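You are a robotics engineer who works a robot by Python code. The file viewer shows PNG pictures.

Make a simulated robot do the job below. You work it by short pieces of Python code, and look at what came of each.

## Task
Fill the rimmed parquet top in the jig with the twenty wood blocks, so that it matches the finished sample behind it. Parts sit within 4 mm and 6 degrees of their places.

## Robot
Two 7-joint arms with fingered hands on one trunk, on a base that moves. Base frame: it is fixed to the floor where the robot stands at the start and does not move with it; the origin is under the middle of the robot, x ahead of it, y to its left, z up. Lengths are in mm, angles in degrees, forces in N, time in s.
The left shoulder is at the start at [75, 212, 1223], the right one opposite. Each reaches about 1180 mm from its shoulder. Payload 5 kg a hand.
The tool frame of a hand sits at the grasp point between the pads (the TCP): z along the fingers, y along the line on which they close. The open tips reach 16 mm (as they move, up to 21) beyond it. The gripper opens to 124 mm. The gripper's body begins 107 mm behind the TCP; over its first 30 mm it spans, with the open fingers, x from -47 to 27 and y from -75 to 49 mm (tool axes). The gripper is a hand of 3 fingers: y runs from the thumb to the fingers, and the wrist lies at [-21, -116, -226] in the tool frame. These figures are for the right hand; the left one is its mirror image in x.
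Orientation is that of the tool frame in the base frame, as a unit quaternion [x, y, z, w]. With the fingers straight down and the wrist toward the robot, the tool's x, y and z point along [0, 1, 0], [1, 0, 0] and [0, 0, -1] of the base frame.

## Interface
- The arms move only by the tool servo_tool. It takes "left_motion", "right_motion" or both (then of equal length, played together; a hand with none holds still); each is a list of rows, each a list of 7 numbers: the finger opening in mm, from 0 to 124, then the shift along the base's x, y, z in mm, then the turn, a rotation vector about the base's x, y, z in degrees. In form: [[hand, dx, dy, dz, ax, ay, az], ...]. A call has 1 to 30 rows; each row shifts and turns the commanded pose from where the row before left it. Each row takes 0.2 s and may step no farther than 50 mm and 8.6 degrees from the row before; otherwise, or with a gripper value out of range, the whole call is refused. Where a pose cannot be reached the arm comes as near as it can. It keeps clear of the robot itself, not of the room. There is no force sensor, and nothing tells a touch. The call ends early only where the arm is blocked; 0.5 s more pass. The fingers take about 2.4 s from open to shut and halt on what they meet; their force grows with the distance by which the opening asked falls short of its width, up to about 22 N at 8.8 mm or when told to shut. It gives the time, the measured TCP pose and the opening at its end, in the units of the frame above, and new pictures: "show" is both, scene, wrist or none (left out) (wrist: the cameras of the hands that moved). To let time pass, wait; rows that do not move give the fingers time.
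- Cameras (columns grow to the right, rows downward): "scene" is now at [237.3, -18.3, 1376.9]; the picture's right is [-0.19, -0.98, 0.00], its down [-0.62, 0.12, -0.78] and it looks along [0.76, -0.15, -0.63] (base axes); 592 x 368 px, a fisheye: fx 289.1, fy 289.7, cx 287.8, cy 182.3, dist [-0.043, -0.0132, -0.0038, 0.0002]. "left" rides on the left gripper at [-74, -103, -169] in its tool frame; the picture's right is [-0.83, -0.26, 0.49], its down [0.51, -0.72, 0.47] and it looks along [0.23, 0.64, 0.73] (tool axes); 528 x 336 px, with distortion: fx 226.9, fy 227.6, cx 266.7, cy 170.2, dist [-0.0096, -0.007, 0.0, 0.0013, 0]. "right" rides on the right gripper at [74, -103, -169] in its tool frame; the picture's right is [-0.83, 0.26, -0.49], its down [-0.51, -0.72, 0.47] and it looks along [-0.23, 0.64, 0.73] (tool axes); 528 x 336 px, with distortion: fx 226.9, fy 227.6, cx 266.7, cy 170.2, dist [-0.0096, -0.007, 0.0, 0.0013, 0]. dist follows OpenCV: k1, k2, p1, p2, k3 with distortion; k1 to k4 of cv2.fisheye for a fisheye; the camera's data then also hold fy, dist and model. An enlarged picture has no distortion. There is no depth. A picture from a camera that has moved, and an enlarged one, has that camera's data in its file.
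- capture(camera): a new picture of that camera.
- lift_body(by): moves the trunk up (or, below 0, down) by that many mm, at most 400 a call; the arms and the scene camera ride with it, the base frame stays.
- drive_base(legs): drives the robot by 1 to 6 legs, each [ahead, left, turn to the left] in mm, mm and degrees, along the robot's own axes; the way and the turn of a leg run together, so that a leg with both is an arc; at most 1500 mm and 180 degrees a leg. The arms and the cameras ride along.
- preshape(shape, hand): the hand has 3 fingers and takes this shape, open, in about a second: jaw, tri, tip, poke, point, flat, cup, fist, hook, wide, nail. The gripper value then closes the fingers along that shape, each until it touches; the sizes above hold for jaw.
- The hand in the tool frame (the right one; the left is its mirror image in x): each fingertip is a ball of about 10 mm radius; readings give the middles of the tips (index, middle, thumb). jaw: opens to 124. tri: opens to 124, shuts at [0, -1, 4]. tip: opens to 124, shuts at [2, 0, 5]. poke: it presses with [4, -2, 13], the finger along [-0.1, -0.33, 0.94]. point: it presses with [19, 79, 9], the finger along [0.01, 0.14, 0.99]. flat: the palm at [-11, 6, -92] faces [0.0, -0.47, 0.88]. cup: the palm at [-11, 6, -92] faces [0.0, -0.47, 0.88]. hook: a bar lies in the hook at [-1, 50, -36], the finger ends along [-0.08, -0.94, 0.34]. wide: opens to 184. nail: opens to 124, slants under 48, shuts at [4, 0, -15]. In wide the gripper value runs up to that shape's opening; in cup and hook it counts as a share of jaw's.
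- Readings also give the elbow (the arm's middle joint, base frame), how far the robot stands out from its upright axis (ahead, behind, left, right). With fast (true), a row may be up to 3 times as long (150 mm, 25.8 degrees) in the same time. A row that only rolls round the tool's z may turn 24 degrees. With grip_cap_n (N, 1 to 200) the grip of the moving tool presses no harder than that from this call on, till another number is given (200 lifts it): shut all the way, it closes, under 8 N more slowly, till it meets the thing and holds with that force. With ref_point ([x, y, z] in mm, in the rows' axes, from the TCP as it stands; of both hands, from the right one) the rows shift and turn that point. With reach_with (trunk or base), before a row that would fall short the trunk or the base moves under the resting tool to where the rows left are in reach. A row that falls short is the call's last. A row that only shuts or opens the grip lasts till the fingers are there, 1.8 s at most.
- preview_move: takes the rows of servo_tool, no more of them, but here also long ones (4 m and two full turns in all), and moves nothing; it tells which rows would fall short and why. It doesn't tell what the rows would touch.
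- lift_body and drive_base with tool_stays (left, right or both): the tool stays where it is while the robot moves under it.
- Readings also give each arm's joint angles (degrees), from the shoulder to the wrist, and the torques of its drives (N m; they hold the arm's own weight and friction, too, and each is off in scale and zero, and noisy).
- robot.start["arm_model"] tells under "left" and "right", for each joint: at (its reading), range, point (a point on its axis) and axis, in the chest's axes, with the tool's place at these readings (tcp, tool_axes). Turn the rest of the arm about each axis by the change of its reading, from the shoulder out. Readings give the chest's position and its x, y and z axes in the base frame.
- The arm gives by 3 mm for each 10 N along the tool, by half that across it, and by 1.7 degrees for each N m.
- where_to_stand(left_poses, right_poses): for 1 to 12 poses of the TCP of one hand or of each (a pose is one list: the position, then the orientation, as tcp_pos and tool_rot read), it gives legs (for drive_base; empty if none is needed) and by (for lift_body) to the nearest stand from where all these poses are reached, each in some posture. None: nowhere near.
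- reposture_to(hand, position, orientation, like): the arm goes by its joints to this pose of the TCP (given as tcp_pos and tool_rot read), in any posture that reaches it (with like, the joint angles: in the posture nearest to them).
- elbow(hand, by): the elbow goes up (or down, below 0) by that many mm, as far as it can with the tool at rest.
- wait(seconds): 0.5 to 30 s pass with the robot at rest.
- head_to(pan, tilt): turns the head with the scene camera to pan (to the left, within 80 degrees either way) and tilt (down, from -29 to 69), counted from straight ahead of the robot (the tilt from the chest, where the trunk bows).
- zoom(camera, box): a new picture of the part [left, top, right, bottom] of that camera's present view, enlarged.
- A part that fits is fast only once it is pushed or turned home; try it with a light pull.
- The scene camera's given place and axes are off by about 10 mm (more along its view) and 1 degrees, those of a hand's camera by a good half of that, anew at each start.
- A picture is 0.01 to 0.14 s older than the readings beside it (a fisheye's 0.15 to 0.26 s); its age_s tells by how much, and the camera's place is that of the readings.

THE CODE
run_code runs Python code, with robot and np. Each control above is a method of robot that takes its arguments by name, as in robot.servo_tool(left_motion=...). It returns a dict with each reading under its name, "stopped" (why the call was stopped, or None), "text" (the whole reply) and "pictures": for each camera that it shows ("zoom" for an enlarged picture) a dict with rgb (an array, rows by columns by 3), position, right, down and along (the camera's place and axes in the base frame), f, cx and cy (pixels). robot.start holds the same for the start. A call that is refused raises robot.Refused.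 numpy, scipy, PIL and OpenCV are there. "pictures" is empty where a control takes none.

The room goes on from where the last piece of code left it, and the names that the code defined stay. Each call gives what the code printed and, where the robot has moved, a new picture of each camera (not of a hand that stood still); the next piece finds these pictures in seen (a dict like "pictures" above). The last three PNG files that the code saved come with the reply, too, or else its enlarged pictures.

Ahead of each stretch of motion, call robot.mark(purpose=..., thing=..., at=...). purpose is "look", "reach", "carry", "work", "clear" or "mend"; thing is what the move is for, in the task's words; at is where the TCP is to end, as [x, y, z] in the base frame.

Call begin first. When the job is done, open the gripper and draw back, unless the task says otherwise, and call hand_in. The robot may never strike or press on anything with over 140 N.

Request:
begin()

```text
The code runs in /workdir/runs/start0.
clock: 0.0
left_tcp_pos: [817.2, -32.2, 983.8]
left_tool_rot: [0.707, 0.708, -0.001, 0.0]
left_finger_gap: 123.8
left_shape: jaw
left_fingertips: [[-8.7, 71.4, 4.2], [16.2, 69.6, 5.3], [0.5, -71.9, 2.2]]
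left_joint angles: [79.2, 7.3, -36.2, 96.9, 14.3, -103.6, 37.9]
left_joint torques: [41.01, -5.18, 9.46, 10.82, -0.96, 1.23, -0.01]
left_elbow: [463.2, 251.0, 945.2]
right_tcp_pos: [392.7, -508.1, 1024.8]
right_tool_rot: [0.707, 0.707, 0.001, 0.0]
right_finger_gap: 123.5
right_shape: jaw
right_fingertips: [[8.8, 70.3, 4.4], [-16.5, 71.3, 4.6], [-0.4, -72.0, 1.6]]
right_joint angles: [43.6, 145.3, -53.8, 140.8, 30.5, -1.2, 88.6]
right_joint torques: [4.21, 23.54, 7.28, -6.18, 0.33, 0.19, 0.26]
right_elbow: [-2.9, -505.7, 1590.5]
trunk travel left (down, up): [-418.0, 146.0]
robot x, y, heading: [0.4, -2.1, -0.1]
stands out: [913.0, 264.0, 332.0, 610.0]
chest position: [57.0, -0.6, 1233.2]
chest axes: [[0.8794, 0.0, -0.4761], [0.0, 1.0, 0.0], [0.4761, 0.0, 0.8794]]
head pan, tilt: [-10.8, 39.0]
at 0 s; pictures: scene, right, left
```

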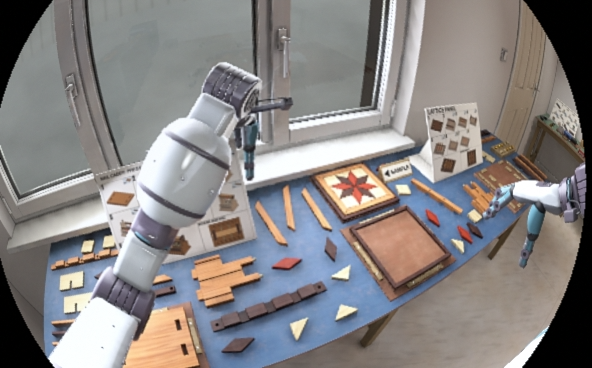

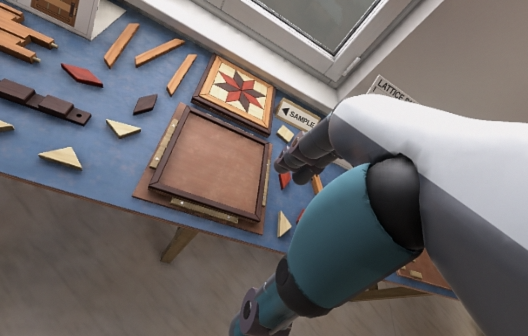

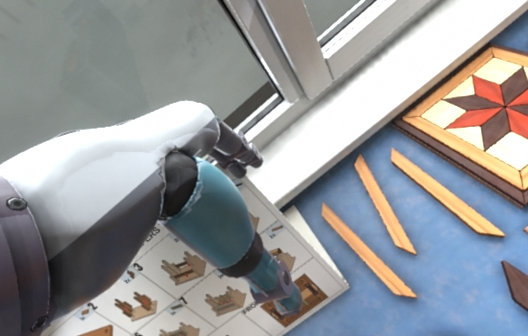

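```python
from PIL import Image
import cv2, json
print(robot.start.keys())
for k,v in robot.start.items():
    if k not in('pictures',): print(k, v if k!='text' else '')
for k,v in robot.start['pictures'].items():
    print(k,{a:(b if a!='rgb' else b.shape) for a,b in v.items()})
z=robot.zoom(camera='scene',box=[300,140,500,310])
print({a:(b if a!='rgb' else b.shape) for a,b in z['pictures']['zoom'].items()})
z2=robot.zoom(camera='scene',box=[200,170,380,360])
z3=robot.zoom(camera='scene',box=[380,130,540,290])
```

```text
dict_keys(['stopped', 'text', 'clock', 'left_tcp_pos', 'left_tool_rot', 'left_finger_gap', 'left_shape', 'left_fingertips', 'left_joint angles', 'left_joint torques', 'left_elbow', 'right_tcp_pos', 'right_tool_rot', 'right_finger_gap', 'right_shape', 'right_fingertips', 'right_joint angles', 'right_joint torques', 'right_elbow', 'trunk travel left (down, up)', 'robot x, y, heading', 'stands out', 'chest position', 'chest axes', 'head pan, tilt', 'pictures', 'arm_model'])
stopped None
text 
clock 0.0
left_tcp_pos [817.2, -32.2, 983.8]
left_tool_rot [0.707, 0.708, -0.001, 0.0]
left_finger_gap 123.8
left_shape jaw
left_fingertips [[-8.7, 71.4, 4.2], [16.2, 69.6, 5.3], [0.5, -71.9, 2.2]]
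left_joint angles [79.2, 7.3, -36.2, 96.9, 14.3, -103.6, 37.9]
left_joint torques [41.01, -5.18, 9.46, 10.82, -0.96, 1.23, -0.01]
left_elbow [463.2, 251.0, 945.2]
right_tcp_pos [392.7, -508.1, 1024.8]
right_tool_rot [0.707, 0.707, 0.001, 0.0]
right_finger_gap 123.5
right_shape jaw
right_fingertips [[8.8, 70.3, 4.4], [-16.5, 71.3, 4.6], [-0.4, -72.0, 1.6]]
right_joint angles [43.6, 145.3, -53.8, 140.8, 30.5, -1.2, 88.6]
right_joint torques [4.21, 23.54, 7.28, -6.18, 0.33, 0.19, 0.26]
right_elbow [-2.9, -505.7, 1590.5]
trunk travel left (down, up) [-418.0, 146.0]
robot x, y, heading [0.4, -2.1, -0.1]
stands out [913.0, 264.0, 332.0, 610.0]
chest position [57.0, -0.6, 1233.2]
chest axes [[0.8794, 0.0, -0.4761], [0.0, 1.0, 0.0], [0.4761, 0.0, 0.8794]]
head pan, tilt [-10.8, 39.0]
arm_model {'left': {'at': [79.18, 7.26, -36.22, 96.9, 14.26, -103.56, 37.91], 'range': [[-66.0, 170.0], [-23.0, 147.0], [-147.0, 147.0], [2.0, 144.0], [-164.0, 164.0], [-115.0, 115.0], [-172.0, 172.0]], 'point': [[20.0, 127.9, 0.0], [20.0, 211.7, 0.0], [159.8, 229.9, -26.7], [494.2, 251.1, -61.1], [544.9, 168.7, 47.9], [576.7, -10.6, 286.7], [626.7, -10.6, 263.8]], 'axis': [[0.0, -1.0, 0.0], [0.1877, 0.0, 0.9822], [-0.9744, -0.1263, 0.1862], [-0.0108, -0.8003, -0.5996], [-0.106, 0.5971, -0.7951], [-0.2553, -0.7892, -0.5586], [-0.9093, -0.0003, 0.4161]], 'slides': [False, False, False, False, False, False, False], 'tcp': [785.9, -31.9, 143.5], 'tool_axes': [[-0.0004, 1.0, -0.0002], [0.8795, 0.0004, 0.4758], [0.4758, 0.0, -0.8795]]}, 'right': {'at': [43.61, 145.28, -53.83, 140.76, 30.47, -1.24, 88.59], 'range': [[-66.0, 170.0], [-23.0, 147.0], [-147.0, 147.0], [2.0, 144.0], [-164.0, 164.0], [-115.0, 115.0], [-172.0, 172.0]], 'point': [[20.0, -128.0, 0.0], [20.0, -211.7, 0.0], [-61.4, -293.5, 85.4], [-224.5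, -508.1, 287.4], [-88.1, -536.4, 244.4], [185.2, -530.0, 120.1], [235.2, -530.0, 97.3]], 'axis': [[0.0, -1.0, 0.0], [-0.7241, 0.0, -0.6897], [-0.5669, -0.5696, 0.5951], [0.3526, 0.4851, 0.8002], [0.91, 0.0214, -0.414], [0.4145, -0.0251, 0.9097], [0.91, -0.0001, -0.4146]], 'slides': [False, False, False, False, False, False, False], 'tcp': [394.6, -508.7, -22.8], 'tool_axes': [[0.0003, 1.0, 0.0004], [0.8788, -0.0005, 0.4772], [0.4772, 0.0002, -0.8788]]}}
scene {'position': array([ 237.3,  -18.3, 1376.9]), 'right': array([-0.1867, -0.9824,  0.    ]), 'down': array([-0.618 ,  0.1174, -0.7773]), 'along': array([ 0.7637, -0.1451, -0.6291]), 'f': 289.1, 'cx': 287.8, 'cy': 182.3, 'fy': 289.7, 'dist': array([-0.043 , -0.0132, -0.0038,  0.0002]), 'model': 'fisheye', 'age_s': 0.229, 'rgb': (368, 592, 3)}
right {'position': array([ 290.7, -433.4, 1193.8]), 'right': array([ 0.2608, -0.831 ,  0.4915]), 'down': array([-0.7214, -0.506 , -0.4727]), 'along': array([ 0.6415, -0.2313, -0.7314]), 'f': 226.9, 'cx': 266.7, 'cy': 170.2, 'fy': 227.6, 'dist': array([-0.0096, -0.007 ,  0.    ,  0.0013,  0.    ]), 'model': 'radial', 'age_s': 0.035, 'rgb': (336, 528, 3)}
left {'position': array([ 713.4, -105.5, 1153. ]), 'right': array([-0.2621, -0.8296, -0.493 ]), 'down': array([-0.7221,  0.5075, -0.4701]), 'along': array([ 0.6402,  0.2328, -0.7321]), 'f': 226.9, 'cx': 266.7, 'cy': 170.2, 'fy': 227.6, 'dist': array([-0.0096, -0.007 ,  0.    ,  0.0013,  0.    ]), 'model': 'radial', 'age_s': 0.018, 'rgb': (336, 528, 3)}
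{'position': array([ 237.3,  -18.3, 1376.9]), 'right': array([-0.1867, -0.9824,  0.    ]), 'down': array([-0.618 ,  0.1174, -0.7773]), 'along': array([ 0.7637, -0.1451, -0.6291]), 'f': 574.6, 'cx': -24.5, 'cy': 165.3, 'age_s': 0.229, 'rgb': (592, 592, 3)}
at 0 s; pictures: 002_zoom.png, 003_zoom.png, 004_zoom.png
```

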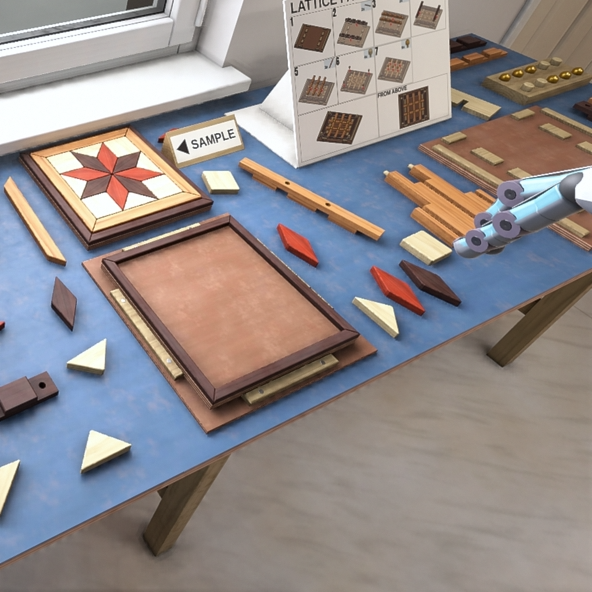

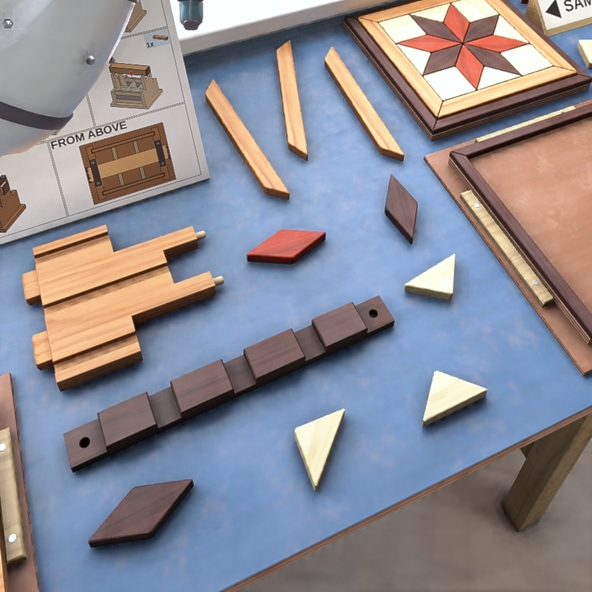

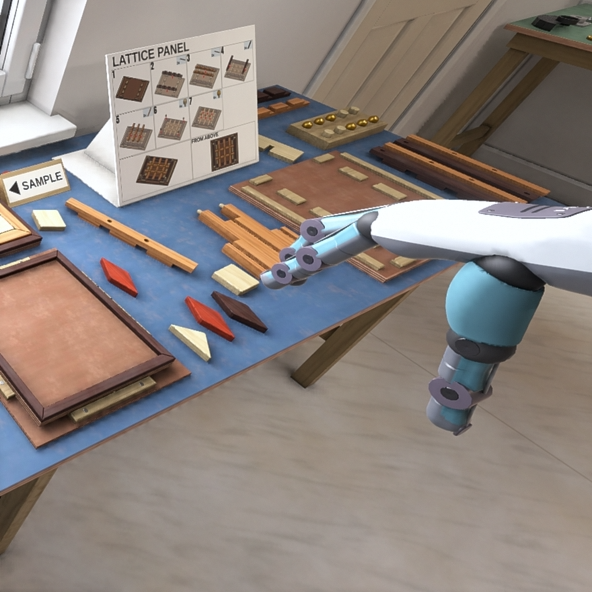

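```python
z=robot.zoom(camera='scene',box=[30,200,200,368])
z2=robot.zoom(camera='scene',box=[300,145,420,235])
z3=robot.zoom(camera='scene',box=[440,110,560,230])
```

```text
at 0 s; pictures: 005_zoom.png, 006_zoom.png, 007_zoom.png
```

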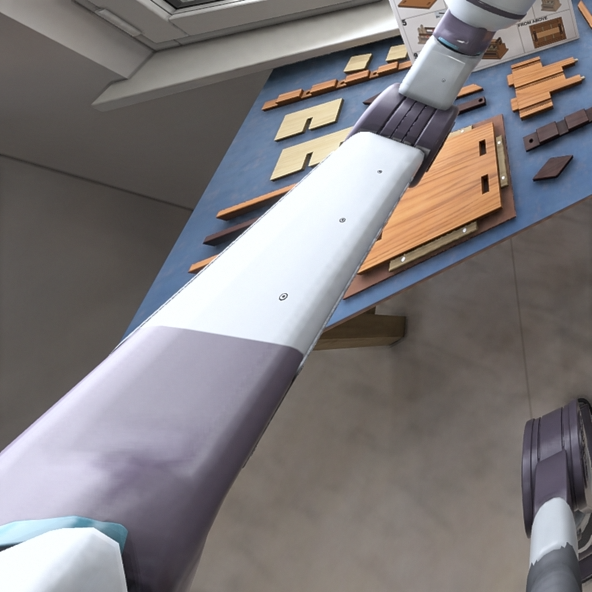

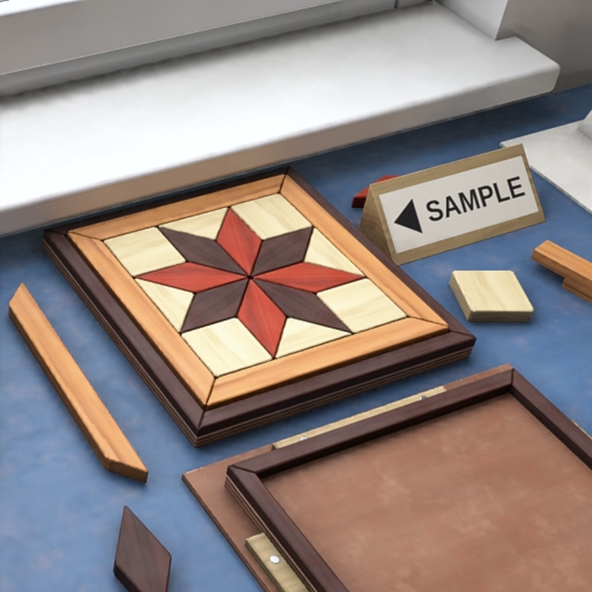

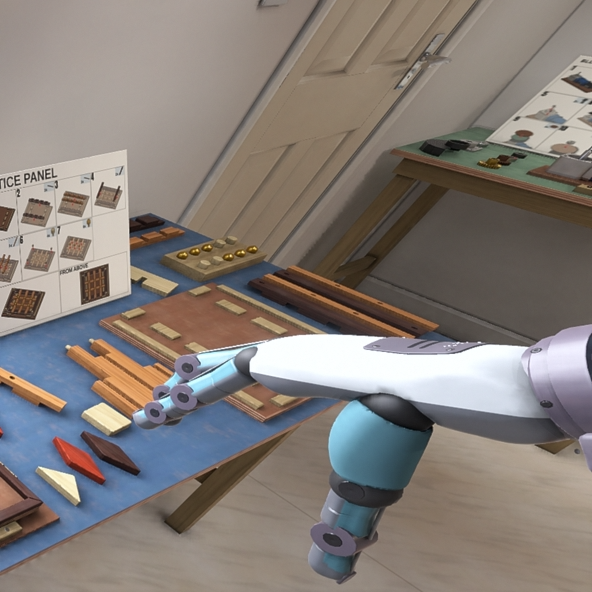

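```python
from scipy.spatial.transform import Rotation as Rot
from scipy.optimize import least_squares
np.set_printoptions(precision=1,suppress=True,linewidth=160)
def camR(p): 
    R=np.array([p['right'],p['down'],p['along']],float)
    U,_,Vt=np.linalg.svd(R); return U@Vt
def Kmat(p): return np.array([[p['f'],0,p['cx']],[0,p.get('fy',p['f']),p['cy']],[0,0,1.]])
def rays(p,uv):
    uv=np.array(uv,float).reshape(-1,1,2)
    m=p.get('model')
    if m=='fisheye': n=cv2.fisheye.undistortPoints(uv,Kmat(p),np.array(p['dist'],float).reshape(4,1)).reshape(-1,2)
    elif m is not None and 'dist' in p: n=cv2.undistortPoints(uv,Kmat(p),np.array(p['dist'],float)).reshape(-1,2)
    else: n=(uv.reshape(-1,2)-[p['cx'],p['cy']])/[p['f'],p.get('fy',p['f'])]
    d=np.c_[n,np.ones(len(n))]@camR(p)
    return d/np.linalg.norm(d,axis=1)[:,None]
def proj(p,P):
    P=np.array(P,float).reshape(-1,3); c=(P-p['position'])@camR(p).T
    m=p.get('model')
    if m=='fisheye':
        r=np.hypot(c[:,0],c[:,1])+1e-12; th=np.arctan2(r,c[:,2]); k=p['dist']
        td=th*(1+k[0]*th**2+k[1]*th**4+k[2]*th**6+k[3]*th**8)
        n=c[:,:2]*(td/r)[:,None]
    else:
        n=c[:,:2]/c[:,2:3]
        if m is not None and 'dist' in p:
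            k1,k2,p1,p2,k3=p['dist']; x,y=n.T; r2=x*x+y*y; g=1+k1*r2+k2*r2*r2+k3*r2**3
            n=np.c_[x*g+2*p1*x*y+p2*(r2+2*x*x), y*g+p1*(r2+2*y*y)+2*p2*x*y]
    return n*[p['f'],p.get('fy',p['f'])]+[p['cx'],p['cy']]
def onplane(p,uv,z):
    d=rays(p,uv); t=(z-p['position'][2])/d[:,2]; return p['position']+d*t[:,None]
def tri(obs):
    A=np.zeros((3,3));b=np.zeros(3)
    for p,uv in obs:
        d=rays(p,uv)[0]; M=np.eye(3)-np.outer(d,d); A+=M;b+=M@p['position']
    X=np.linalg.solve(A,b)
    return X,[np.linalg.norm(np.cross(X-p['position'],rays(p,uv)[0])) for p,uv in obs]
def zoom(cam,box): return robot.zoom(camera=cam,box=[int(b) for b in box])['pictures']['zoom']
S0=robot.start['pictures']
zs=zoom('scene',[300,145,420,235])
zr=zoom('right',[130,40,310,240])
zl=zoom('left',[310,30,528,310])
for p in (zs,zr,zl): print({a:(b if a!='rgb' else b.shape) for a,b in p.items()})
```

```text
{'position': array([ 237.3,  -18.3, 1376.9]), 'right': array([-0.2, -1. ,  0. ]), 'down': array([-0.6,  0.1, -0.8]), 'along': array([ 0.8, -0.1, -0.6]), 'f': 1279.9, 'cx': -54.5, 'cy': 257.8, 'age_s': 0.229, 'rgb': (592, 592, 3)}
{'position': array([ 290.7, -433.4, 1193.8]), 'right': array([ 0.3, -0.8,  0.5]), 'down': array([-0.7, -0.5, -0.5]), 'along': array([ 0.6, -0.2, -0.7]), 'f': 377.0, 'cx': 342.9, 'cy': 218.3, 'age_s': 0.035, 'rgb': (335, 528, 3)}
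{'position': array([ 713.4, -105.5, 1153. ]), 'right': array([-0.3, -0.8, -0.5]), 'down': array([-0.7,  0.5, -0.5]), 'along': array([ 0.6,  0.2, -0.7]), 'f': 261.7, 'cx': 197.6, 'cy': 167.6, 'age_s': 0.018, 'rgb': (335, 528, 3)}
at 0 s; pictures: 008_zoom.png, 009_zoom.png, 010_zoom.png
```

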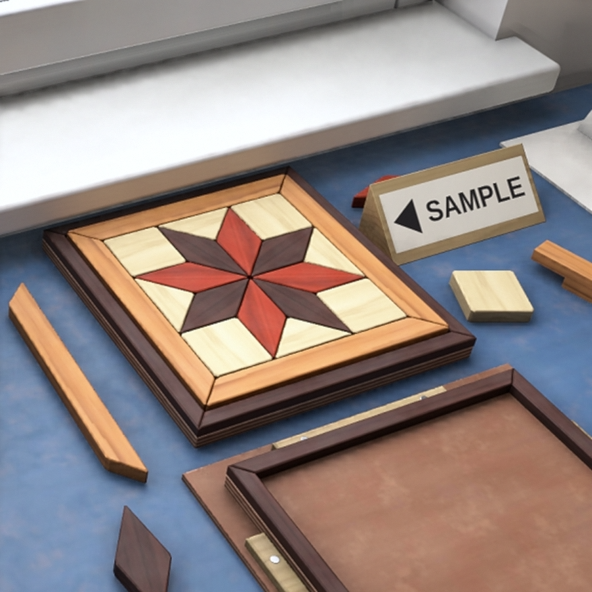

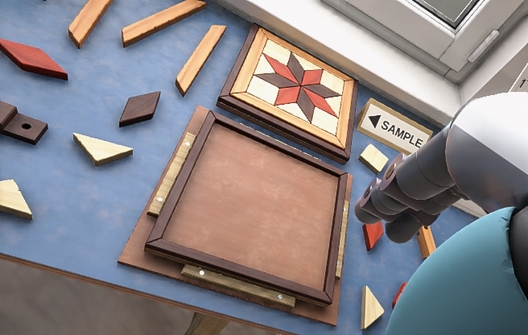

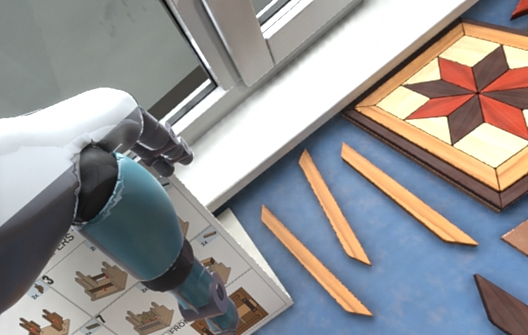

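```python
print('star',tri([(zs,(250,277)),(zr,(301,86)),(zl,(478,93))]))
print('star s-r',tri([(zs,(250,277)),(zr,(301,86))]))
print('star l-r',tri([(zl,(478,93)),(zr,(301,86))]))
print('jig base corner',tri([(zs,(183,474)),(zr,(197,105)),(zl,(502,236))]))
print('strip end',tri([(zs,(147,470)),(zr,(183,92)),(zl,(477,243))]))
print('rim far left',tri([(zs,(229,466)),(zr,(210,110))]))
print('rim far right',tri([(zs,(513,369)),(zr,(349,173))]))
def ortho(p,z,x0,x1,y0,y1,s=1.0):
    # image up = +x, left = +y
    H=int((x1-x0)*s);W=int((y1-y0)*s)
    xs=x1-(np.arange(H)+.5)/s; ys=y1-(np.arange(W)+.5)/s
    X,Y=np.meshgrid(xs,ys,indexing='ij')
    P=np.c_[X.ravel(),Y.ravel(),np.full(X.size,z)]
    uv=proj(p,P).astype(np.float32)
    uv[((P-p['position'])@camR(p)[2])<=0]=-10
    return cv2.remap(np.ascontiguousarray(p['rgb']),uv[:,0].reshape(H,W),uv[:,1].reshape(H,W),cv2.INTER_CUBIC)
def grid(im,x0,x1,y0,y1,s,step=100):
    im=im.copy()
    for x in range(int(np.ceil(x0/step))*step,int(x1)+1,step):
        r=int((x1-x)*s); cv2.line(im,(0,r),(im.shape[1],r),(0,255,0),1); cv2.putText(im,str(x),(2,r-2),0,0.4,(255,255,0),1)
    for y in range(int(np.ceil(y0/step))*step,int(y1)+1,step):
        c=int((y1-y)*s); cv2.line(im,(c,0),(c,im.shape[0]),(0,255,0),1); cv2.putText(im,str(y),(c+2,12),0,0.4,(255,255,0),1)
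    return im
def save(im,n): Image.fromarray(im).save(n)
```

```text
star (array([ 928.9, -398.6,  740.2]), [np.float64(12.963674416462721), np.float64(7.041944297010501), np.float64(7.783677188029278)])
star s-r (array([ 964. , -404.4,  716.1]), [np.float64(3.865854079485698), np.float64(3.865854079485833)])
star l-r (array([ 924. , -403.6,  737.5]), [np.float64(2.5876227605052664), np.float64(2.5876227605054027)])
jig base corner (array([ 760.2, -283.6,  723.5]), [np.float64(11.31924448738574), np.float64(9.118041615802706), np.float64(3.4105351665619126)])
strip end (array([ 762. , -257.5,  730.4]), [np.float64(11.263495534239057), np.float64(9.392262345711783), np.float64(2.8670396784378864)])
rim far left (array([ 758.7, -308.5,  730.3]), [np.float64(8.460410250692023), np.float64(8.460410250691995)])
rim far right (array([ 845.5, -573. ,  694.8]), [np.float64(4.5719480594018505), np.float64(4.571948059402054)])
at 0 s; pictures: none, as the robot has not moved
```

```python
im=ortho(S0['scene'],725,100,1300,-1300,800,0.6)
save(grid(im,100,1300,-1300,800,0.6),'o1.png')
za=zoom('scene',[60,225,140,305])
zb=zoom('scene',[40,240,120,345])
```

```text
at 0 s; pictures: o1.png
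```

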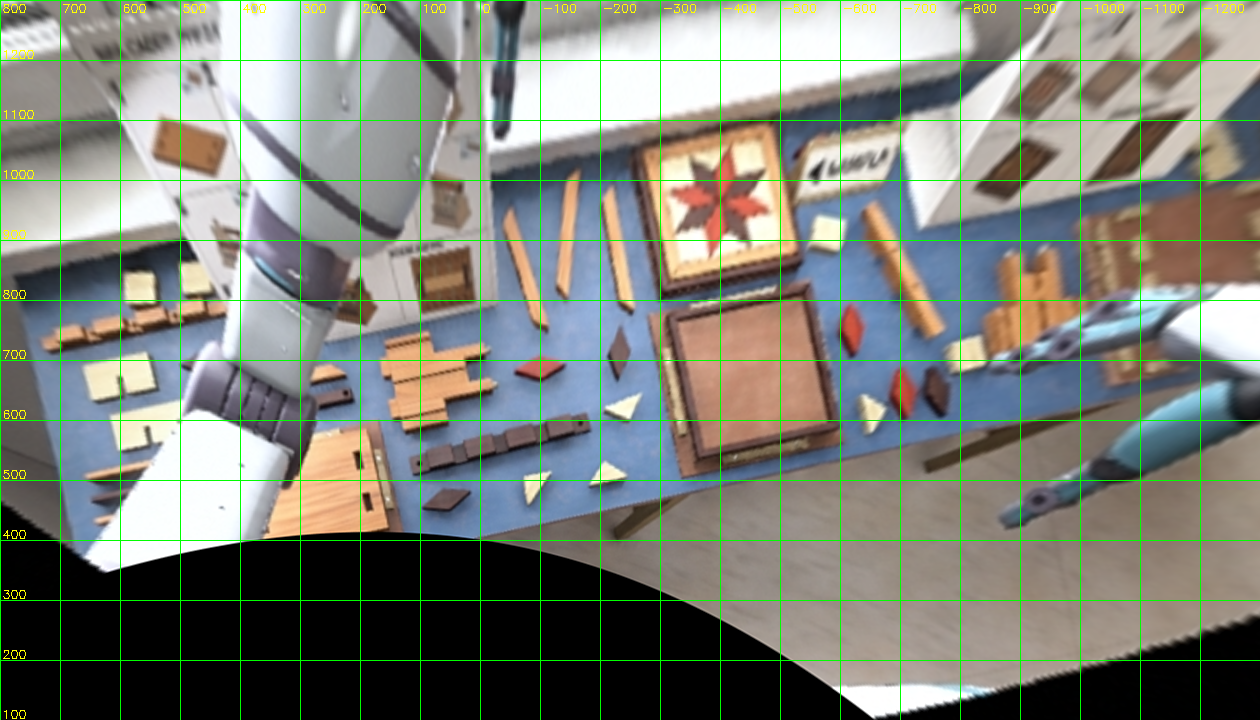

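```python
za=zoom('scene',[60,225,140,305])
zb=zoom('scene',[40,270,120,350])
zc=zoom('scene',[130,250,210,330])
```

```text
at 0 s; pictures: 013_zoom.png, 014_zoom.png, 015_zoom.png
```

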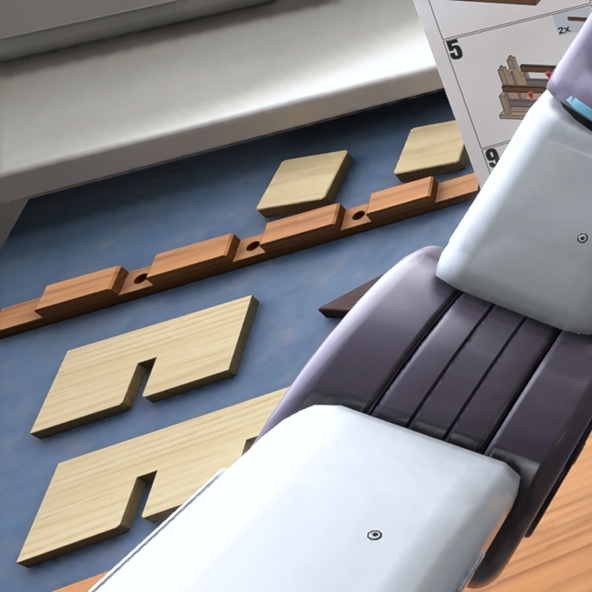

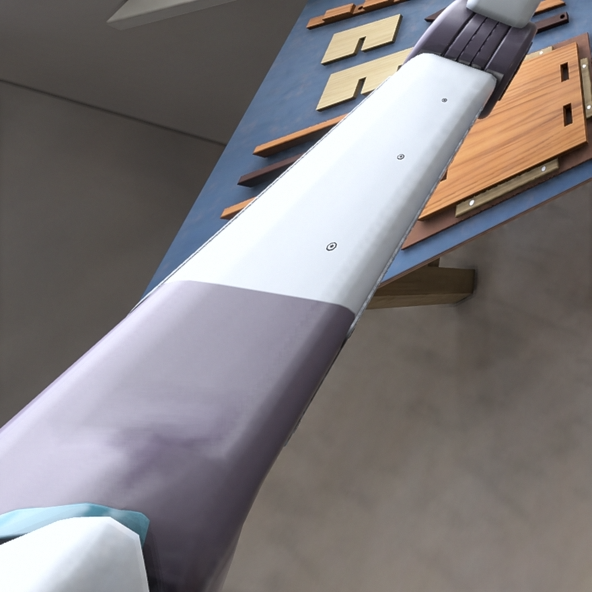

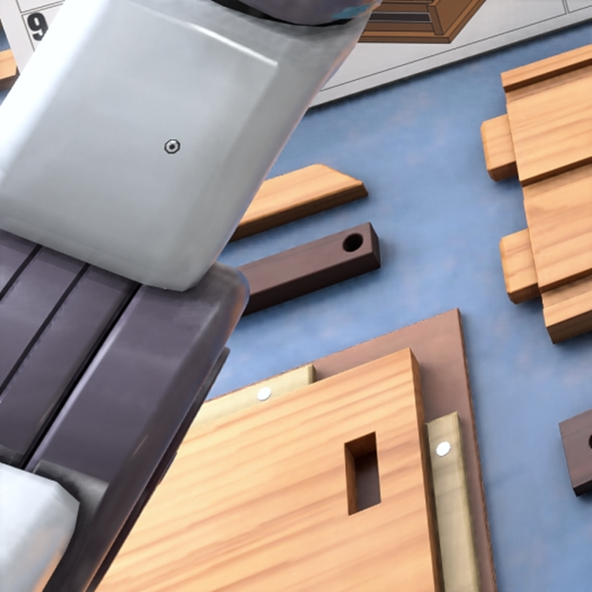

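```python
AM=robot.start['arm_model']
def fk_chest(side,q):
    m=AM[side]; R=np.eye(3); t=np.zeros(3); pts=[]; axs=[]
    for i in range(7):
        a=np.array(m['axis'][i]);a=a/np.linalg.norm(a);p=np.array(m['point'][i])
        pts.append(R@p+t); axs.append(R@a)
        Ri=Rot.from_rotvec(a*np.radians(q[i]-m['at'][i])).as_matrix()
        t=R@(p-Ri@p)+t; R=R@Ri
    return R@np.array(m['tcp'])+t, R@np.array(m['tool_axes']).T, np.array(pts), np.array(axs)
def chest_of(r): return np.array(r['chest position']),np.array(r['chest axes']).T
def fk(side,q,ch):
    p,R,pts,axs=fk_chest(side,q); return ch[0]+ch[1]@p, ch[1]@R, ch[0]+pts@ch[1].T, axs@ch[1].T
def Rdown(yaw):  # yaw: direction of tool y (thumb->fingers) in base, deg
    c,s=np.cos(np.radians(yaw)),np.sin(np.radians(yaw))
    return np.array([[-s,c,0],[c,s,0],[0,0,-1.]])
def ik(side,P,R,ch,q0,elz=None,n=60):
    q=np.array(q0,float); rg=np.array(AM[side]['range'])
    for it in range(n):
        p,Rc,pts,axs=fk(side,q,ch)
        e=np.r_[P-p,200*Rot.from_matrix(R@Rc.T).as_rotvec()]
        J=np.r_[np.cross(axs,p-pts).T,200*axs.T]
        if elz is not None:
            Je=np.cross(axs,pts[3]-pts)[:,2].copy(); Je[3:]=0
            J=np.r_[J,0.05*Je[None]]; e=np.r_[e,0.05*(elz-pts[3][2])]
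        dq=np.degrees(np.linalg.solve(J.T@J+25*np.eye(7),J.T@e))
        dq*=min(1,15/(np.abs(dq).max()+1e-9))
        q=np.clip(q+dq,rg[:,0]+2,rg[:,1]-2)
        if np.abs(dq).max()<0.02: break
    p,Rc,pts,axs=fk(side,q,ch)
    return q,np.linalg.norm(P-p),np.degrees(np.linalg.norm(Rot.from_matrix(R@Rc.T).as_rotvec())),pts
ch0=chest_of(robot.start)
for s in('left','right'):
    p,R,pts,_=fk(s,robot.start[s+'_joint angles'],ch0); print(s,p,'\n',pts)
    print('zero',fk_chest(s,np.zeros(7))[2])
# cards
sc=S0['scene']
b=onplane(sc,[(257,237),(165,262),(434,183),(482,162)],725); print(b)
def top(bot,e,uv):
    d=rays(sc,uv)[0]; e=e/np.linalg.norm(e); t=((bot-sc['position'])@e)/(d@e); return sc['position']+t*d
print('right card top-left',top(b[2],b[3]-b[2],(424,108)),'top-right',top(b[3],b[3]-b[2],(477,102)))
print('table edge',onplane(sc,[(250,367),(350,331),(440,283),(500,238)],725))
print('card L left edge rays',onplane(sc,[(96,172)],1000),onplane(sc,[(96,172)],950),onplane(sc,[(116,245)],760))
```

```text
left [816.5 -31.9 985.4] 
 [[  74.6  127.3 1223.7]
 [  74.6  211.1 1223.7]
 [ 184.8  229.4 1133.7]
 [ 462.6  250.8  944.3]
 [ 559.1  168.5 1016.1]
 [ 700.8  -10.7 1211. ]
 [ 733.9  -10.7 1167. ]]
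zero [[  20.   127.9    0. ]
 [  20.   211.7    0. ]
 [  20.   211.8 -143.5]
 [  56.   211.7 -478.4]
 [  20.   211.7 -619.6]
 [  20.1  211.7 -919.9]
 [  20.1  211.7 -974.9]]
right [ 393.1 -508.7 1025.3] 
 [[  74.6 -128.6 1223.7]
 [  74.6 -212.3 1223.7]
 [  43.7 -294.1 1337.6]
 [  -3.5 -508.6 1592.9]
 [  95.9 -536.8 1490.2]
 [ 277.  -530.3 1250.7]
 [ 310.1 -530.2 1206.8]]
zero [[  20.  -128.     0. ]
 [  20.  -211.7    0. ]
 [  19.9 -211.7 -143.6]
 [  55.8 -211.7 -478.5]
 [  20.  -211.6 -619.8]
 [  19.9 -211.6 -920.1]
 [  19.9 -211.6 -975.1]]
[[  794.2   -31.7   725. ]
 [  735.8   248.4   725. ]
 [  916.   -738.1   725. ]
 [ 1006.  -1137.2   725. ]]
right card top-left [1063.2 -704.9  981. ] top-right [ 1139.2 -1107.1   986.5]
table edge [[ 406.3   34.9  725. ]
 [ 451.7 -209.2  725. ]
 [ 505.5 -506.6  725. ]
 [ 574.8 -857.9  725. ]]
card L left edge rays [[ 833.   388.9 1000. ]] [[912.1 442.9 950. ]] [[785.  413.5 760. ]]
at 0 s; pictures: none, as the robot has not moved
```

```python
z1=zoom('scene',[312,152,402,232])
z2=zoom('scene',[280,290,370,350])
z3=zoom('scene',[470,180,560,275])
```

```text
at 0 s; pictures: 016_zoom.png, 017_zoom.png, 018_zoom.png
```

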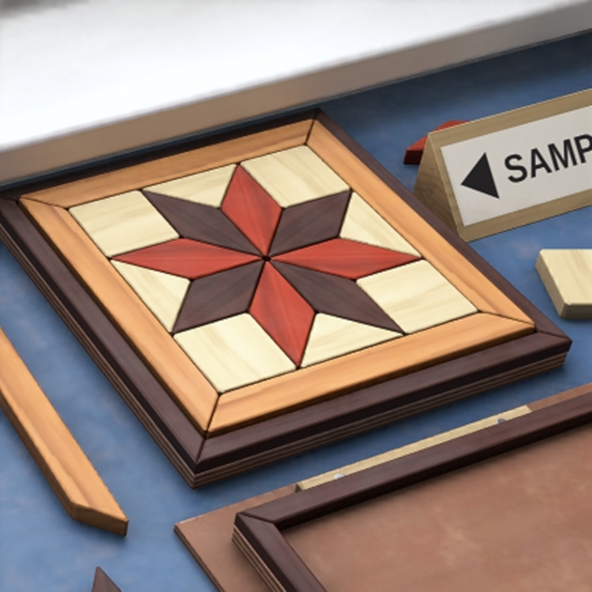

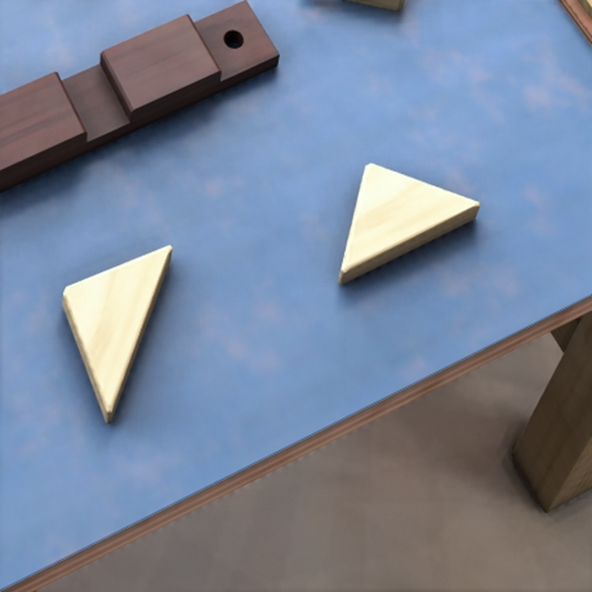

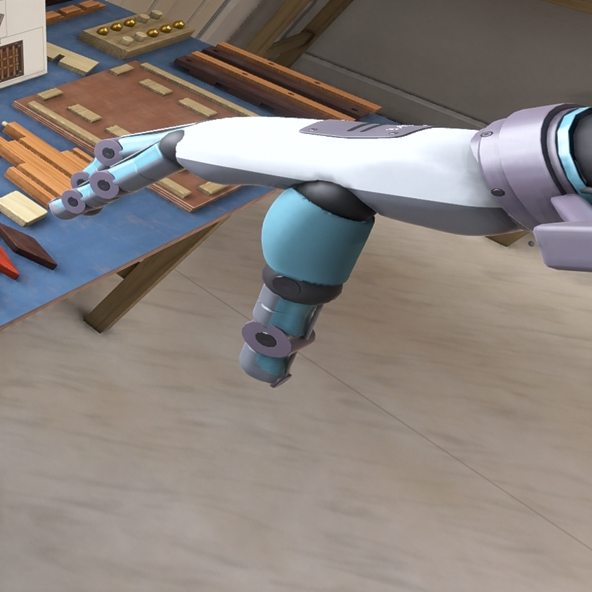

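```python
def chest_at(x,y,h,ch=ch0):
    Rz=Rot.from_euler('z',h,degrees=True).as_matrix()
    return np.array([x,y,0])+Rz@ch[0],Rz@ch[1]
chS=chest_at(95,-226,11)
rng=np.random.default_rng(0)
def sols(side,P,yaw,ch,elz,N=40,R=None):
    rg=np.array(AM[side]['range']);out=[]
    for i in range(N):
        q0=rng.uniform(rg[:,0]*.7+rg[:,1]*.3,rg[:,0]*.3+rg[:,1]*.7); q0[4:]=rng.uniform(rg[4:,0],rg[4:,1])*.8
        q,e,a,pts=ik(side,np.array(P,float),Rdown(yaw) if R is None else R,ch,q0,elz,100)
        if e<1 and a<.5 and abs(pts[3][2]-elz)<20 and not any(np.abs(q-o[0]).max()<10 for o in out): out.append((q,pts[3]))
    return out
def yawrange(side,P,yaw,ch,q0,elz):
    res=[]
    for sg in(-1,1):
        q=q0.copy();y=yaw
        while abs(y-yaw)<270:
            q2,e,a,pts=ik(side,np.array(P,float),Rdown(y+sg*10),ch,q,elz,30)
            if e>1.5 or a>.7: break
            q=q2;y+=sg*10
        res.append(y)
    return res
for side,P in(('left',[680,-445,745]),('left',[820,565,735]),('left',[480,55,735]),('right',[680,-445,745]),('right',[1030,-545,735]),('right',[880,-150,735])):
    for elz in(1150,1300):
        for q,el in sols(side,P,11,chS,elz,25):
            print(side,P,q,el,yawrange(side,P,11,chS,q,elz))
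```

```text
left [680, -445, 745] [ 111.2  -11.6 -115.8   96.1   45.3  -83.6  120.5] [ 600.4  -43.  1150. ] [-179, 51]
left [680, -445, 745] [ 111.2  -11.6 -115.7   96.1 -134.7   83.6  -59.5] [ 600.4  -42.9 1150. ] [-69, 51]
left [820, 565, 735] [111.5   9.2 118.5  54.9 -58.6 -53.4 -86.1] [ 560.6  189.3 1150. ] [-19, 111]
left [820, 565, 735] [ 105.6   57.5 -106.5   54.9  106.   -26.9   -8.1] [ 326.2  426.  1149.9] [-9, 121]
right [680, -445, 745] [  83.3   79.   -91.5  131.2 -159.5   53.9 -102.1] [ 398.2 -854.8 1149.9] [-259, 41]
right [680, -445, 745] [ 83.3  79.  -91.5 131.2  20.5 -54.   77.9] [ 398.2 -854.8 1149.9] [-79, 241]
right [680, -445, 745] [-35.5 119.5  15.3 131.2   7.9 -46.9 113.1] [ 517.4 -779.5 1300. ] [-59, 281]
right [1030, -545, 735] [111.3  -9.8 113.2  74.3 -47.8 -55.7 -87.5] [ 662.2 -281.8 1150. ] [-119, 81]
right [1030, -545, 735] [ 105.1   57.8 -103.1   74.3   68.7  -30.6   32.2] [ 552.6 -746.6 1150. ] [-119, 71]
right [1030, -545, 735] [ 105.1   57.8 -103.1   74.3 -111.3   30.6 -147.8] [ 552.6 -746.6 1150. ] [-119, 11]
right [1030, -545, 735] [-45.2 143.3  12.5  74.3 162.    0.7 -20.5] [ 637.3 -622.2 1299.6] [11, 11]
right [1030, -545, 735] [-45.5 142.   14.5  74.3  59.8  -1.3  80. ] [ 634.  -630.3 1296. ] [-19, 11]
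right [1030, -545, 735] [-45.2 143.1  12.7  74.3  -2.9  -0.7 144.1] [ 636.8 -623.3 1299.2] [11, 21]
right [880, -150, 735] [ 110.    33.9 -111.2   97.6   37.4  -57.3   88. ] [ 656.2 -576.9 1150. ] [-99, 221]
right [880, -150, 735] [ 110.    33.9 -111.2   97.6 -142.6   57.2  -92. ] [ 656.2 -576.9 1150. ] [-259, 51]
right [880, -150, 735] [ 131.6   18.5 -145.    97.6 -139.3   40.1  -64.5] [ 680.5 -463.2 1300. ] [-29, 11]
right [880, -150, 735] [ 131.6   18.5 -145.    97.6   40.7  -40.1  115.5] [ 680.5 -463.2 1300. ] [-29, 11]
at 0 s; pictures: none, as the robot has not moved
```

```python
print(onplane(sc,[(363,346),(490,259)],0))
zz=zoom('scene',[30,200,200,368]); print(onplane(zz,[(405,330)],0))
for z in(200,400,600): print(z,onplane(zz,[(525,450),(560,400)],z))
zk=zoom('scene',[180,250,420,368])
print(robot.where_to_stand(left_poses=[[820,565,735]+list(Rot.from_matrix(Rdown(25)).as_quat()),[680,-445,745]+list(Rot.from_matrix(Rdown(-30)).as_quat())],right_poses=[[1030,-545,735]+list(Rot.from_matrix(Rdown(0)).as_quat()),[710,-810,735]+list(Rot.from_matrix(Rdown(0)).as_quat())])['text'])
```

```text
[[  588.4  -460.5     0. ]
 [  821.9 -1551.7     0. ]]
[[360.5 597.    0. ]]
200 [[115.2 192.2 200. ]
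 [162.7 114.5 200. ]]
400 [[135.9 156.5 400. ]
 [175.4  91.9 400. ]]
600 [[156.7 120.7 600. ]
 [188.   69.4 600. ]]
legs: [[225.0, -75.0, 0.0]]
by: 0.0
at 0 s; pictures: scene, 019_zoom.png, 020_zoom.png
```

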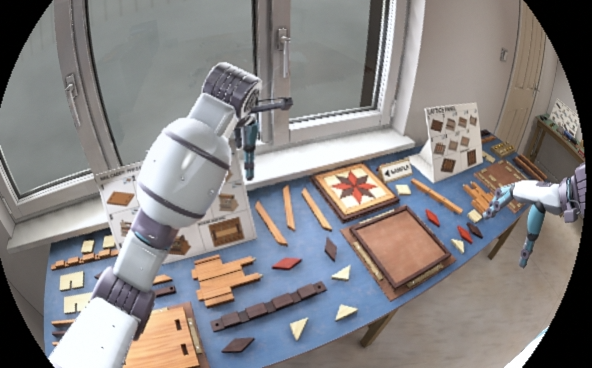

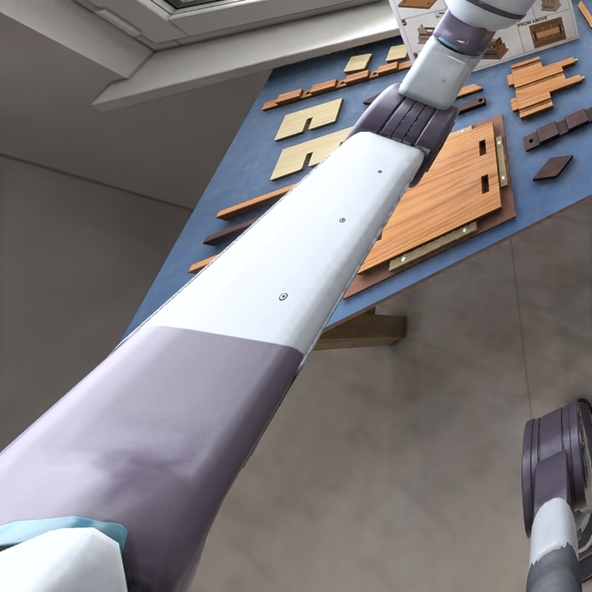

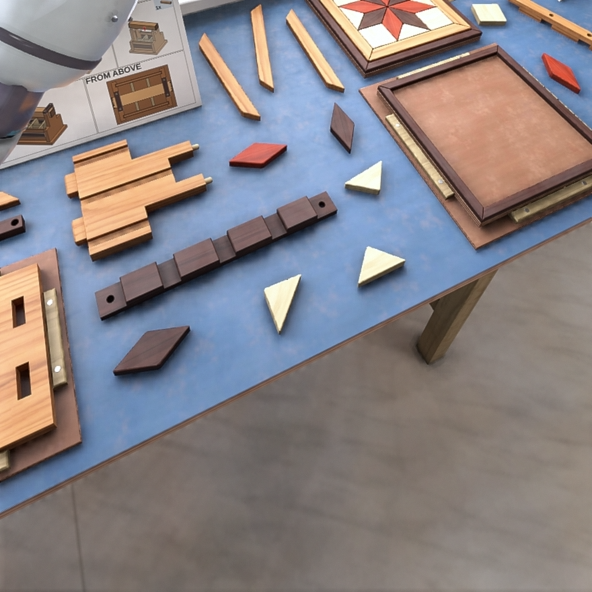

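```python
qnat={'left':np.array([100,50,-100,95,40,-50,60.]),'right':np.array([95,60,-100,110,30,-55,80.])}
def yawscan(side,P,ch,yaw0,elzs=(1100,1200,1300)):
    q,e,a,pts=ik(side,np.array(P,float),Rdown(yaw0),ch,qnat[side],1180,100)
    if e>1.5: return None
    res=[]
    for sg in(-1,1):
        qq=q.copy();y=yaw0
        while abs(y-yaw0)<270:
            q2,e,a,pts=ik(side,np.array(P,float),Rdown(y+sg*10),ch,qq,1180,30)
            if e>1.5 or a>.7: break
            qq=q2;y+=sg*10
        res.append(y)
    return res
locs={'jig':(680,-445),'sqFL':(820,565),'sqFL2':(835,475),'ddFL':(690,460),'strip4':(670,320),'dd1':(470,55),'t1':(495,-95),'t2':(510,-210),'strips':(880,-150),'redS':(1030,-545),'sqS':(910,-580),'sqR':(710,-810),'redR':(640,-700)}
for st in((105,-240,5),(110,-270,0),(120,-300,8)):
    ch=chest_at(*st); print(st)
    for k,(x,y) in locs.items():
        o=[]
        for side in('left','right'):
            sh=ch[0]+ch[1]@np.array([20,211.7*(1 if side=='left' else -1),0])
            y0=round(np.degrees(np.arctan2(y-sh[1],x-sh[0]))/10)*10
            o.append(yawscan(side,[x,y,740],ch,y0))
        print('  ',k,o)
```

```text
(105, -240, 5)
   jig [[-250, 70], [-80, 240]]
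   sqFL [[-10, 120], None]
   sqFL2 [[-30, 140], None]
   ddFL [[-150, 160], None]
   strip4 [[-190, 130], None]
   dd1 [None, [-20, 240]]
   t1 [None, [-20, 300]]
   t2 [[-290, 30], [-20, 300]]
   strips [[-200, 120], [-110, 170]]
   redS [None, [-110, 60]]
   sqS [[-60, -30], [-140, 180]]
   sqR [None, [-140, -20]]
   redR [None, [-110, -30]]
(110, -270, 0)
   jig [[-260, 60], [-80, 250]]
   sqFL [[0, 120], None]
   sqFL2 [[-30, 140], None]
   ddFL [[-140, 170], None]
   strip4 [[10, 140], None]
   dd1 [None, [20, 190]]
   t1 [None, [-30, 290]]
   t2 [None, [-30, 300]]
   strips [[-210, 110], [-110, 130]]
   redS [None, [-100, 60]]
   sqS [[-80, 20], [-130, 180]]
   sqR [None, [-130, 190]]
   redR [[-130, -30], [-110, 220]]
(120, -300, 8)
   jig [[-250, 70], [-70, 260]]
   sqFL [[10, 100], None]
   sqFL2 [[-10, 120], None]
   ddFL [[-80, 180], None]
   strip4 [[-180, 140], None]
   dd1 [None, [0, 210]]
   t1 [None, [-20, 300]]
   t2 [None, [-20, 300]]
   strips [[-200, 120], [-100, 170]]
   redS [None, [-120, 80]]
   sqS [[-80, 0], [-120, 200]]
   sqR [None, None]
   redR [[-110, -50], [-100, -20]]
at 0 s; pictures: none, as the robot has not moved
```

```python
qL0=np.array(robot.start['left_joint angles'])
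Pp=np.array([400,430,1030.])
q1,e,a,pts=ik('left',Pp,Rdown(0),ch0,qnat['left'],1200,200); print(q1,e,a,pts[3])
for t in np.linspace(0,1,9):
    p,R,pts,_=fk('left',qL0+(q1-qL0)*t,ch0); print(round(t,2),p,R[:,2]*10,pts[3])
r=robot.preview_move(left_motion=[[124,-417,462,46,0,0,0]]); print(r['text']); print(r.keys())
```

```text
[125.9 117.2 -89.2 142.   74.3 -65.6  35.1] 61.82985883188831 6.717499911475077 [-110.4  653.1 1200. ]
0.0 [816.5 -31.9 985.4] [ -0.   0. -10.] [462.6 250.8 944.3]
0.12 [ 830.5   56.5 1025.2] [ 1.3  1.1 -9.9] [469.2 360.  995.1]
0.25 [ 823.3  146.7 1056.4] [ 2.   2.1 -9.6] [ 447.6  461.5 1055.4]
0.38 [ 795.4  238.6 1077.1] [ 2.2  2.9 -9.3] [ 397.2  549.7 1116.7]
0.5 [ 746.4  328.2 1087.2] [ 1.9  3.4 -9.2] [ 320.6  619.6 1170.8]
0.62 [ 677.6  407.4 1086.7] [ 1.3  3.5 -9.3] [ 223.1  667.1 1210.2]
0.75 [ 593.6  466.1 1075.8] [ 0.7  2.9 -9.5] [ 112.4  689.3 1229.6]
0.88 [ 503.4  494.9 1056.4] [ 0.1  1.7 -9.9] [  -2.1  684.7 1226.2]
1.0 [ 419.2  488.7 1033.2] [  0.   -0.2 -10. ] [-110.4  653.1 1200. ]
left hand would fall short: row 1 (row 1: joint 4 at its end (1 is at the shoulder); short by 191.0 mm and 0.0 degrees; the last pose is in reach with the trunk moved by -200.0 mm; with reach_with the robot looks for a place from which the rows are in reach)
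left fingertips at the last pose, as now bent (base frame): [[471.0, 421.0, 1027.0], [471.0, 446.0, 1026.0], [328.0, 430.0, 1029.0]]
dict_keys(['stopped', 'text', 'left hand would fall short', 'left fingertips at the last pose, as now bent (base frame)', 'pictures'])
at 0 s; pictures: scene
```

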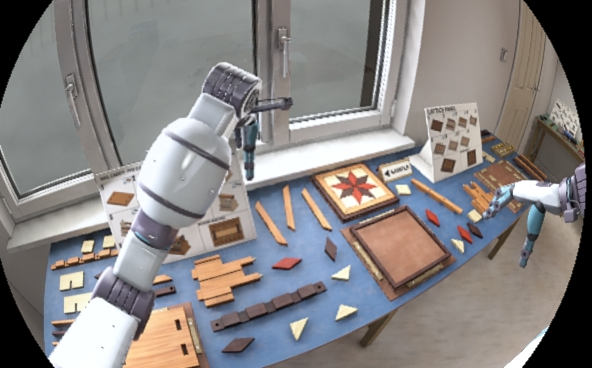

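```python
Pp=np.array([450,600,1000.])
q1,e,a,pts=ik('left',Pp,Rdown(30),ch0,qnat['left'],1200,200); print(q1,e,a,pts[3])
for t in np.linspace(0,1,9):
    p,R,pts,_=fk('left',qL0+(q1-qL0)*t,ch0); print(round(t,2),p,R[:,2]*10,pts[3])
r=robot.preview_move(left_motion=[[124,-130,100,40,0,0,0],[124,-130,300,0,0,0,15],[124,-107,232,-24,0,0,15]]); print(r['text'])
```

```text
[125.5 114.8 -94.6 132.4  60.6 -69.1  52.2] 2.366683573815403e-06 2.8663079890245323e-06 [ -91.9  660.4 1200. ]
0.0 [816.5 -31.9 985.4] [ -0.   0. -10.] [462.6 250.8 944.3]
0.12 [ 836.6   60.  1016.8] [ 1.2  1.2 -9.9] [469.6 357.4 994.1]
0.25 [ 837.9  157.6 1042.2] [ 1.8  2.2 -9.6] [ 449.6  456.8 1052.9]
0.38 [ 819.2  260.5 1060.2] [ 2.   3.1 -9.3] [ 401.9  543.9 1112.9]
0.5 [ 778.4  364.2 1069.8] [ 1.7  3.6 -9.2] [ 328.7  613.9 1166.1]
0.62 [ 715.2  460.3 1069.7] [ 1.1  3.6 -9.3] [ 234.9  662.9 1205.5]
0.75 [ 633.2  538.  1057.8] [ 0.5  3.  -9.5] [ 127.6  687.9 1225.8]
0.88 [ 540.6  586.9 1033.7] [-0.   1.8 -9.8] [  15.5  687.2 1224. ]
1.0 [ 450.  600. 1000.] [  0.  -0. -10.] [ -91.9  660.4 1200. ]
every row is in reach
left fingertips at the last pose, as now bent (base frame): [[516.0, 628.0, 997.0], [504.0, 649.0, 996.0], [388.0, 564.0, 999.0]]
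at 0 s; pictures: scene
```

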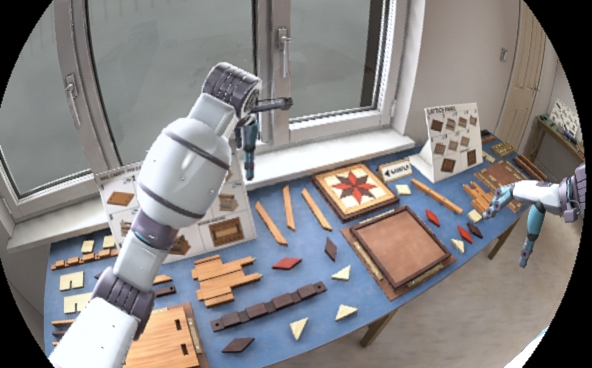

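```python
from scipy.spatial.transform import Slerp
ST={'r':robot.start}
LOG=[]
def upd(r):
    if 'left_tcp_pos' in r: ST['r']=r; LOG.append({k:v for k,v in r.items() if k not in('pictures','text','arm_model')})
    if r.get('stopped'): print('STOPPED:',r['stopped'])
    return r
def pose(side,r=None):
    r=r or ST['r']; return np.array(r[side+'_tcp_pos'],float),Rot.from_quat(r[side+'_tool_rot']).as_matrix()
def yaw_of(R): return np.degrees(np.arctan2(R[1,1],R[0,1]))
def stat(side):
    r=ST['r'];p,R=pose(side)
    print(side,'p',p,'yaw %.2f'%yaw_of(R),'z',np.round(R[:,2],3).tolist(),'gap',r[side+'_finger_gap'],r[side+'_shape'],'tips',r[side+'_fingertips'],'q',r[side+'_joint angles'],'elb',r[side+'_elbow'],'t',r['clock'])
robot.mark(purpose='look',thing='wood blocks hidden by the left arm',at=[450,600,1000])
r=upd(robot.servo_tool(left_motion=[[124,-20,5,10,0,0,0],[124,-35,15,15,0,0,0],[124,-35,25,10,0,0,0],[124,-25,30,5,0,0,0]]))
stat('left')
r=upd(robot.reposture_to(hand='left',position=[450,600,1000],orientation=list(Rot.from_matrix(Rdown(30)).as_quat()),like=[float(x) for x in q1]))
stat('left'); print(r['text'])
```

```text
left p [ 701.4   43.8 1026.3] yaw 0.08 z [-0.001, -0.001, -1.0] gap 123.8 jaw tips [[-8.7, 71.4, 4.2], [15.9, 72.4, 5.0], [0.5, -71.9, 2.2]] q [80.3, 22.8, -40.1, 118.7, 29.4, -112.9, 50.1] elb [445.5, 375.2, 966.0] t 2.0
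left p [ 449.3  599.3 1000.3] yaw 29.90 z [0.001, 0.002, -1.0] gap 123.8 jaw tips [[-8.7, 71.4, 4.2], [15.9, 72.4, 5.0], [0.5, -71.9, 2.2]] q [127.5, 115.0, -95.8, 132.6, 60.5, -69.8, 51.6] elb [-90.8, 656.9, 1192.0] t 8.7
clock: 8.7
left_tcp_pos: [449.3, 599.3, 1000.3]
left_tool_rot: [0.501, 0.866, 0.001, 0.0]
left_finger_gap: 123.8
left_shape: jaw
left_fingertips: [[-8.7, 71.4, 4.2], [15.9, 72.4, 5.0], [0.5, -71.9, 2.2]]
left_joint angles: [127.5, 115.0, -95.8, 132.6, 60.5, -69.8, 51.6]
left_joint torques: [2.05, -7.4, 16.36, 2.15, -1.24, 0.97, 0.04]
left_elbow: [-90.8, 656.9, 1192.0]
right_tcp_pos: [392.7, -508.1, 1024.8]
right_tool_rot: [0.707, 0.707, 0.001, 0.0]
right_finger_gap: 124.0
right_shape: jaw
right_fingertips: [[8.8, 70.3, 4.4], [-16.5, 71.3, 4.6], [-0.4, -72.0, 1.6]]
right_joint angles: [43.7, 145.3, -53.8, 140.8, 31.8, -1.2, 87.3]
right_joint torques: [3.9, 23.29, 8.1, -5.95, 0.36, 0.29, 0.31]
right_elbow: [-5.3, -509.9, 1592.1]
trunk travel left (down, up): [-418.0, 146.0]
robot x, y, heading: [0.4, -2.1, -0.1]
stands out: [531.0, 265.0, 735.0, 611.0]
chest position: [57.6, 0.3, 1232.4]
chest axes: [[0.8792, 0.0, -0.4764], [0.0, 1.0, 0.0], [0.4764, 0.0, 0.8792]]
head pan, tilt: [-10.8, 39.0]
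at 9 s; pictures: scene, left
```

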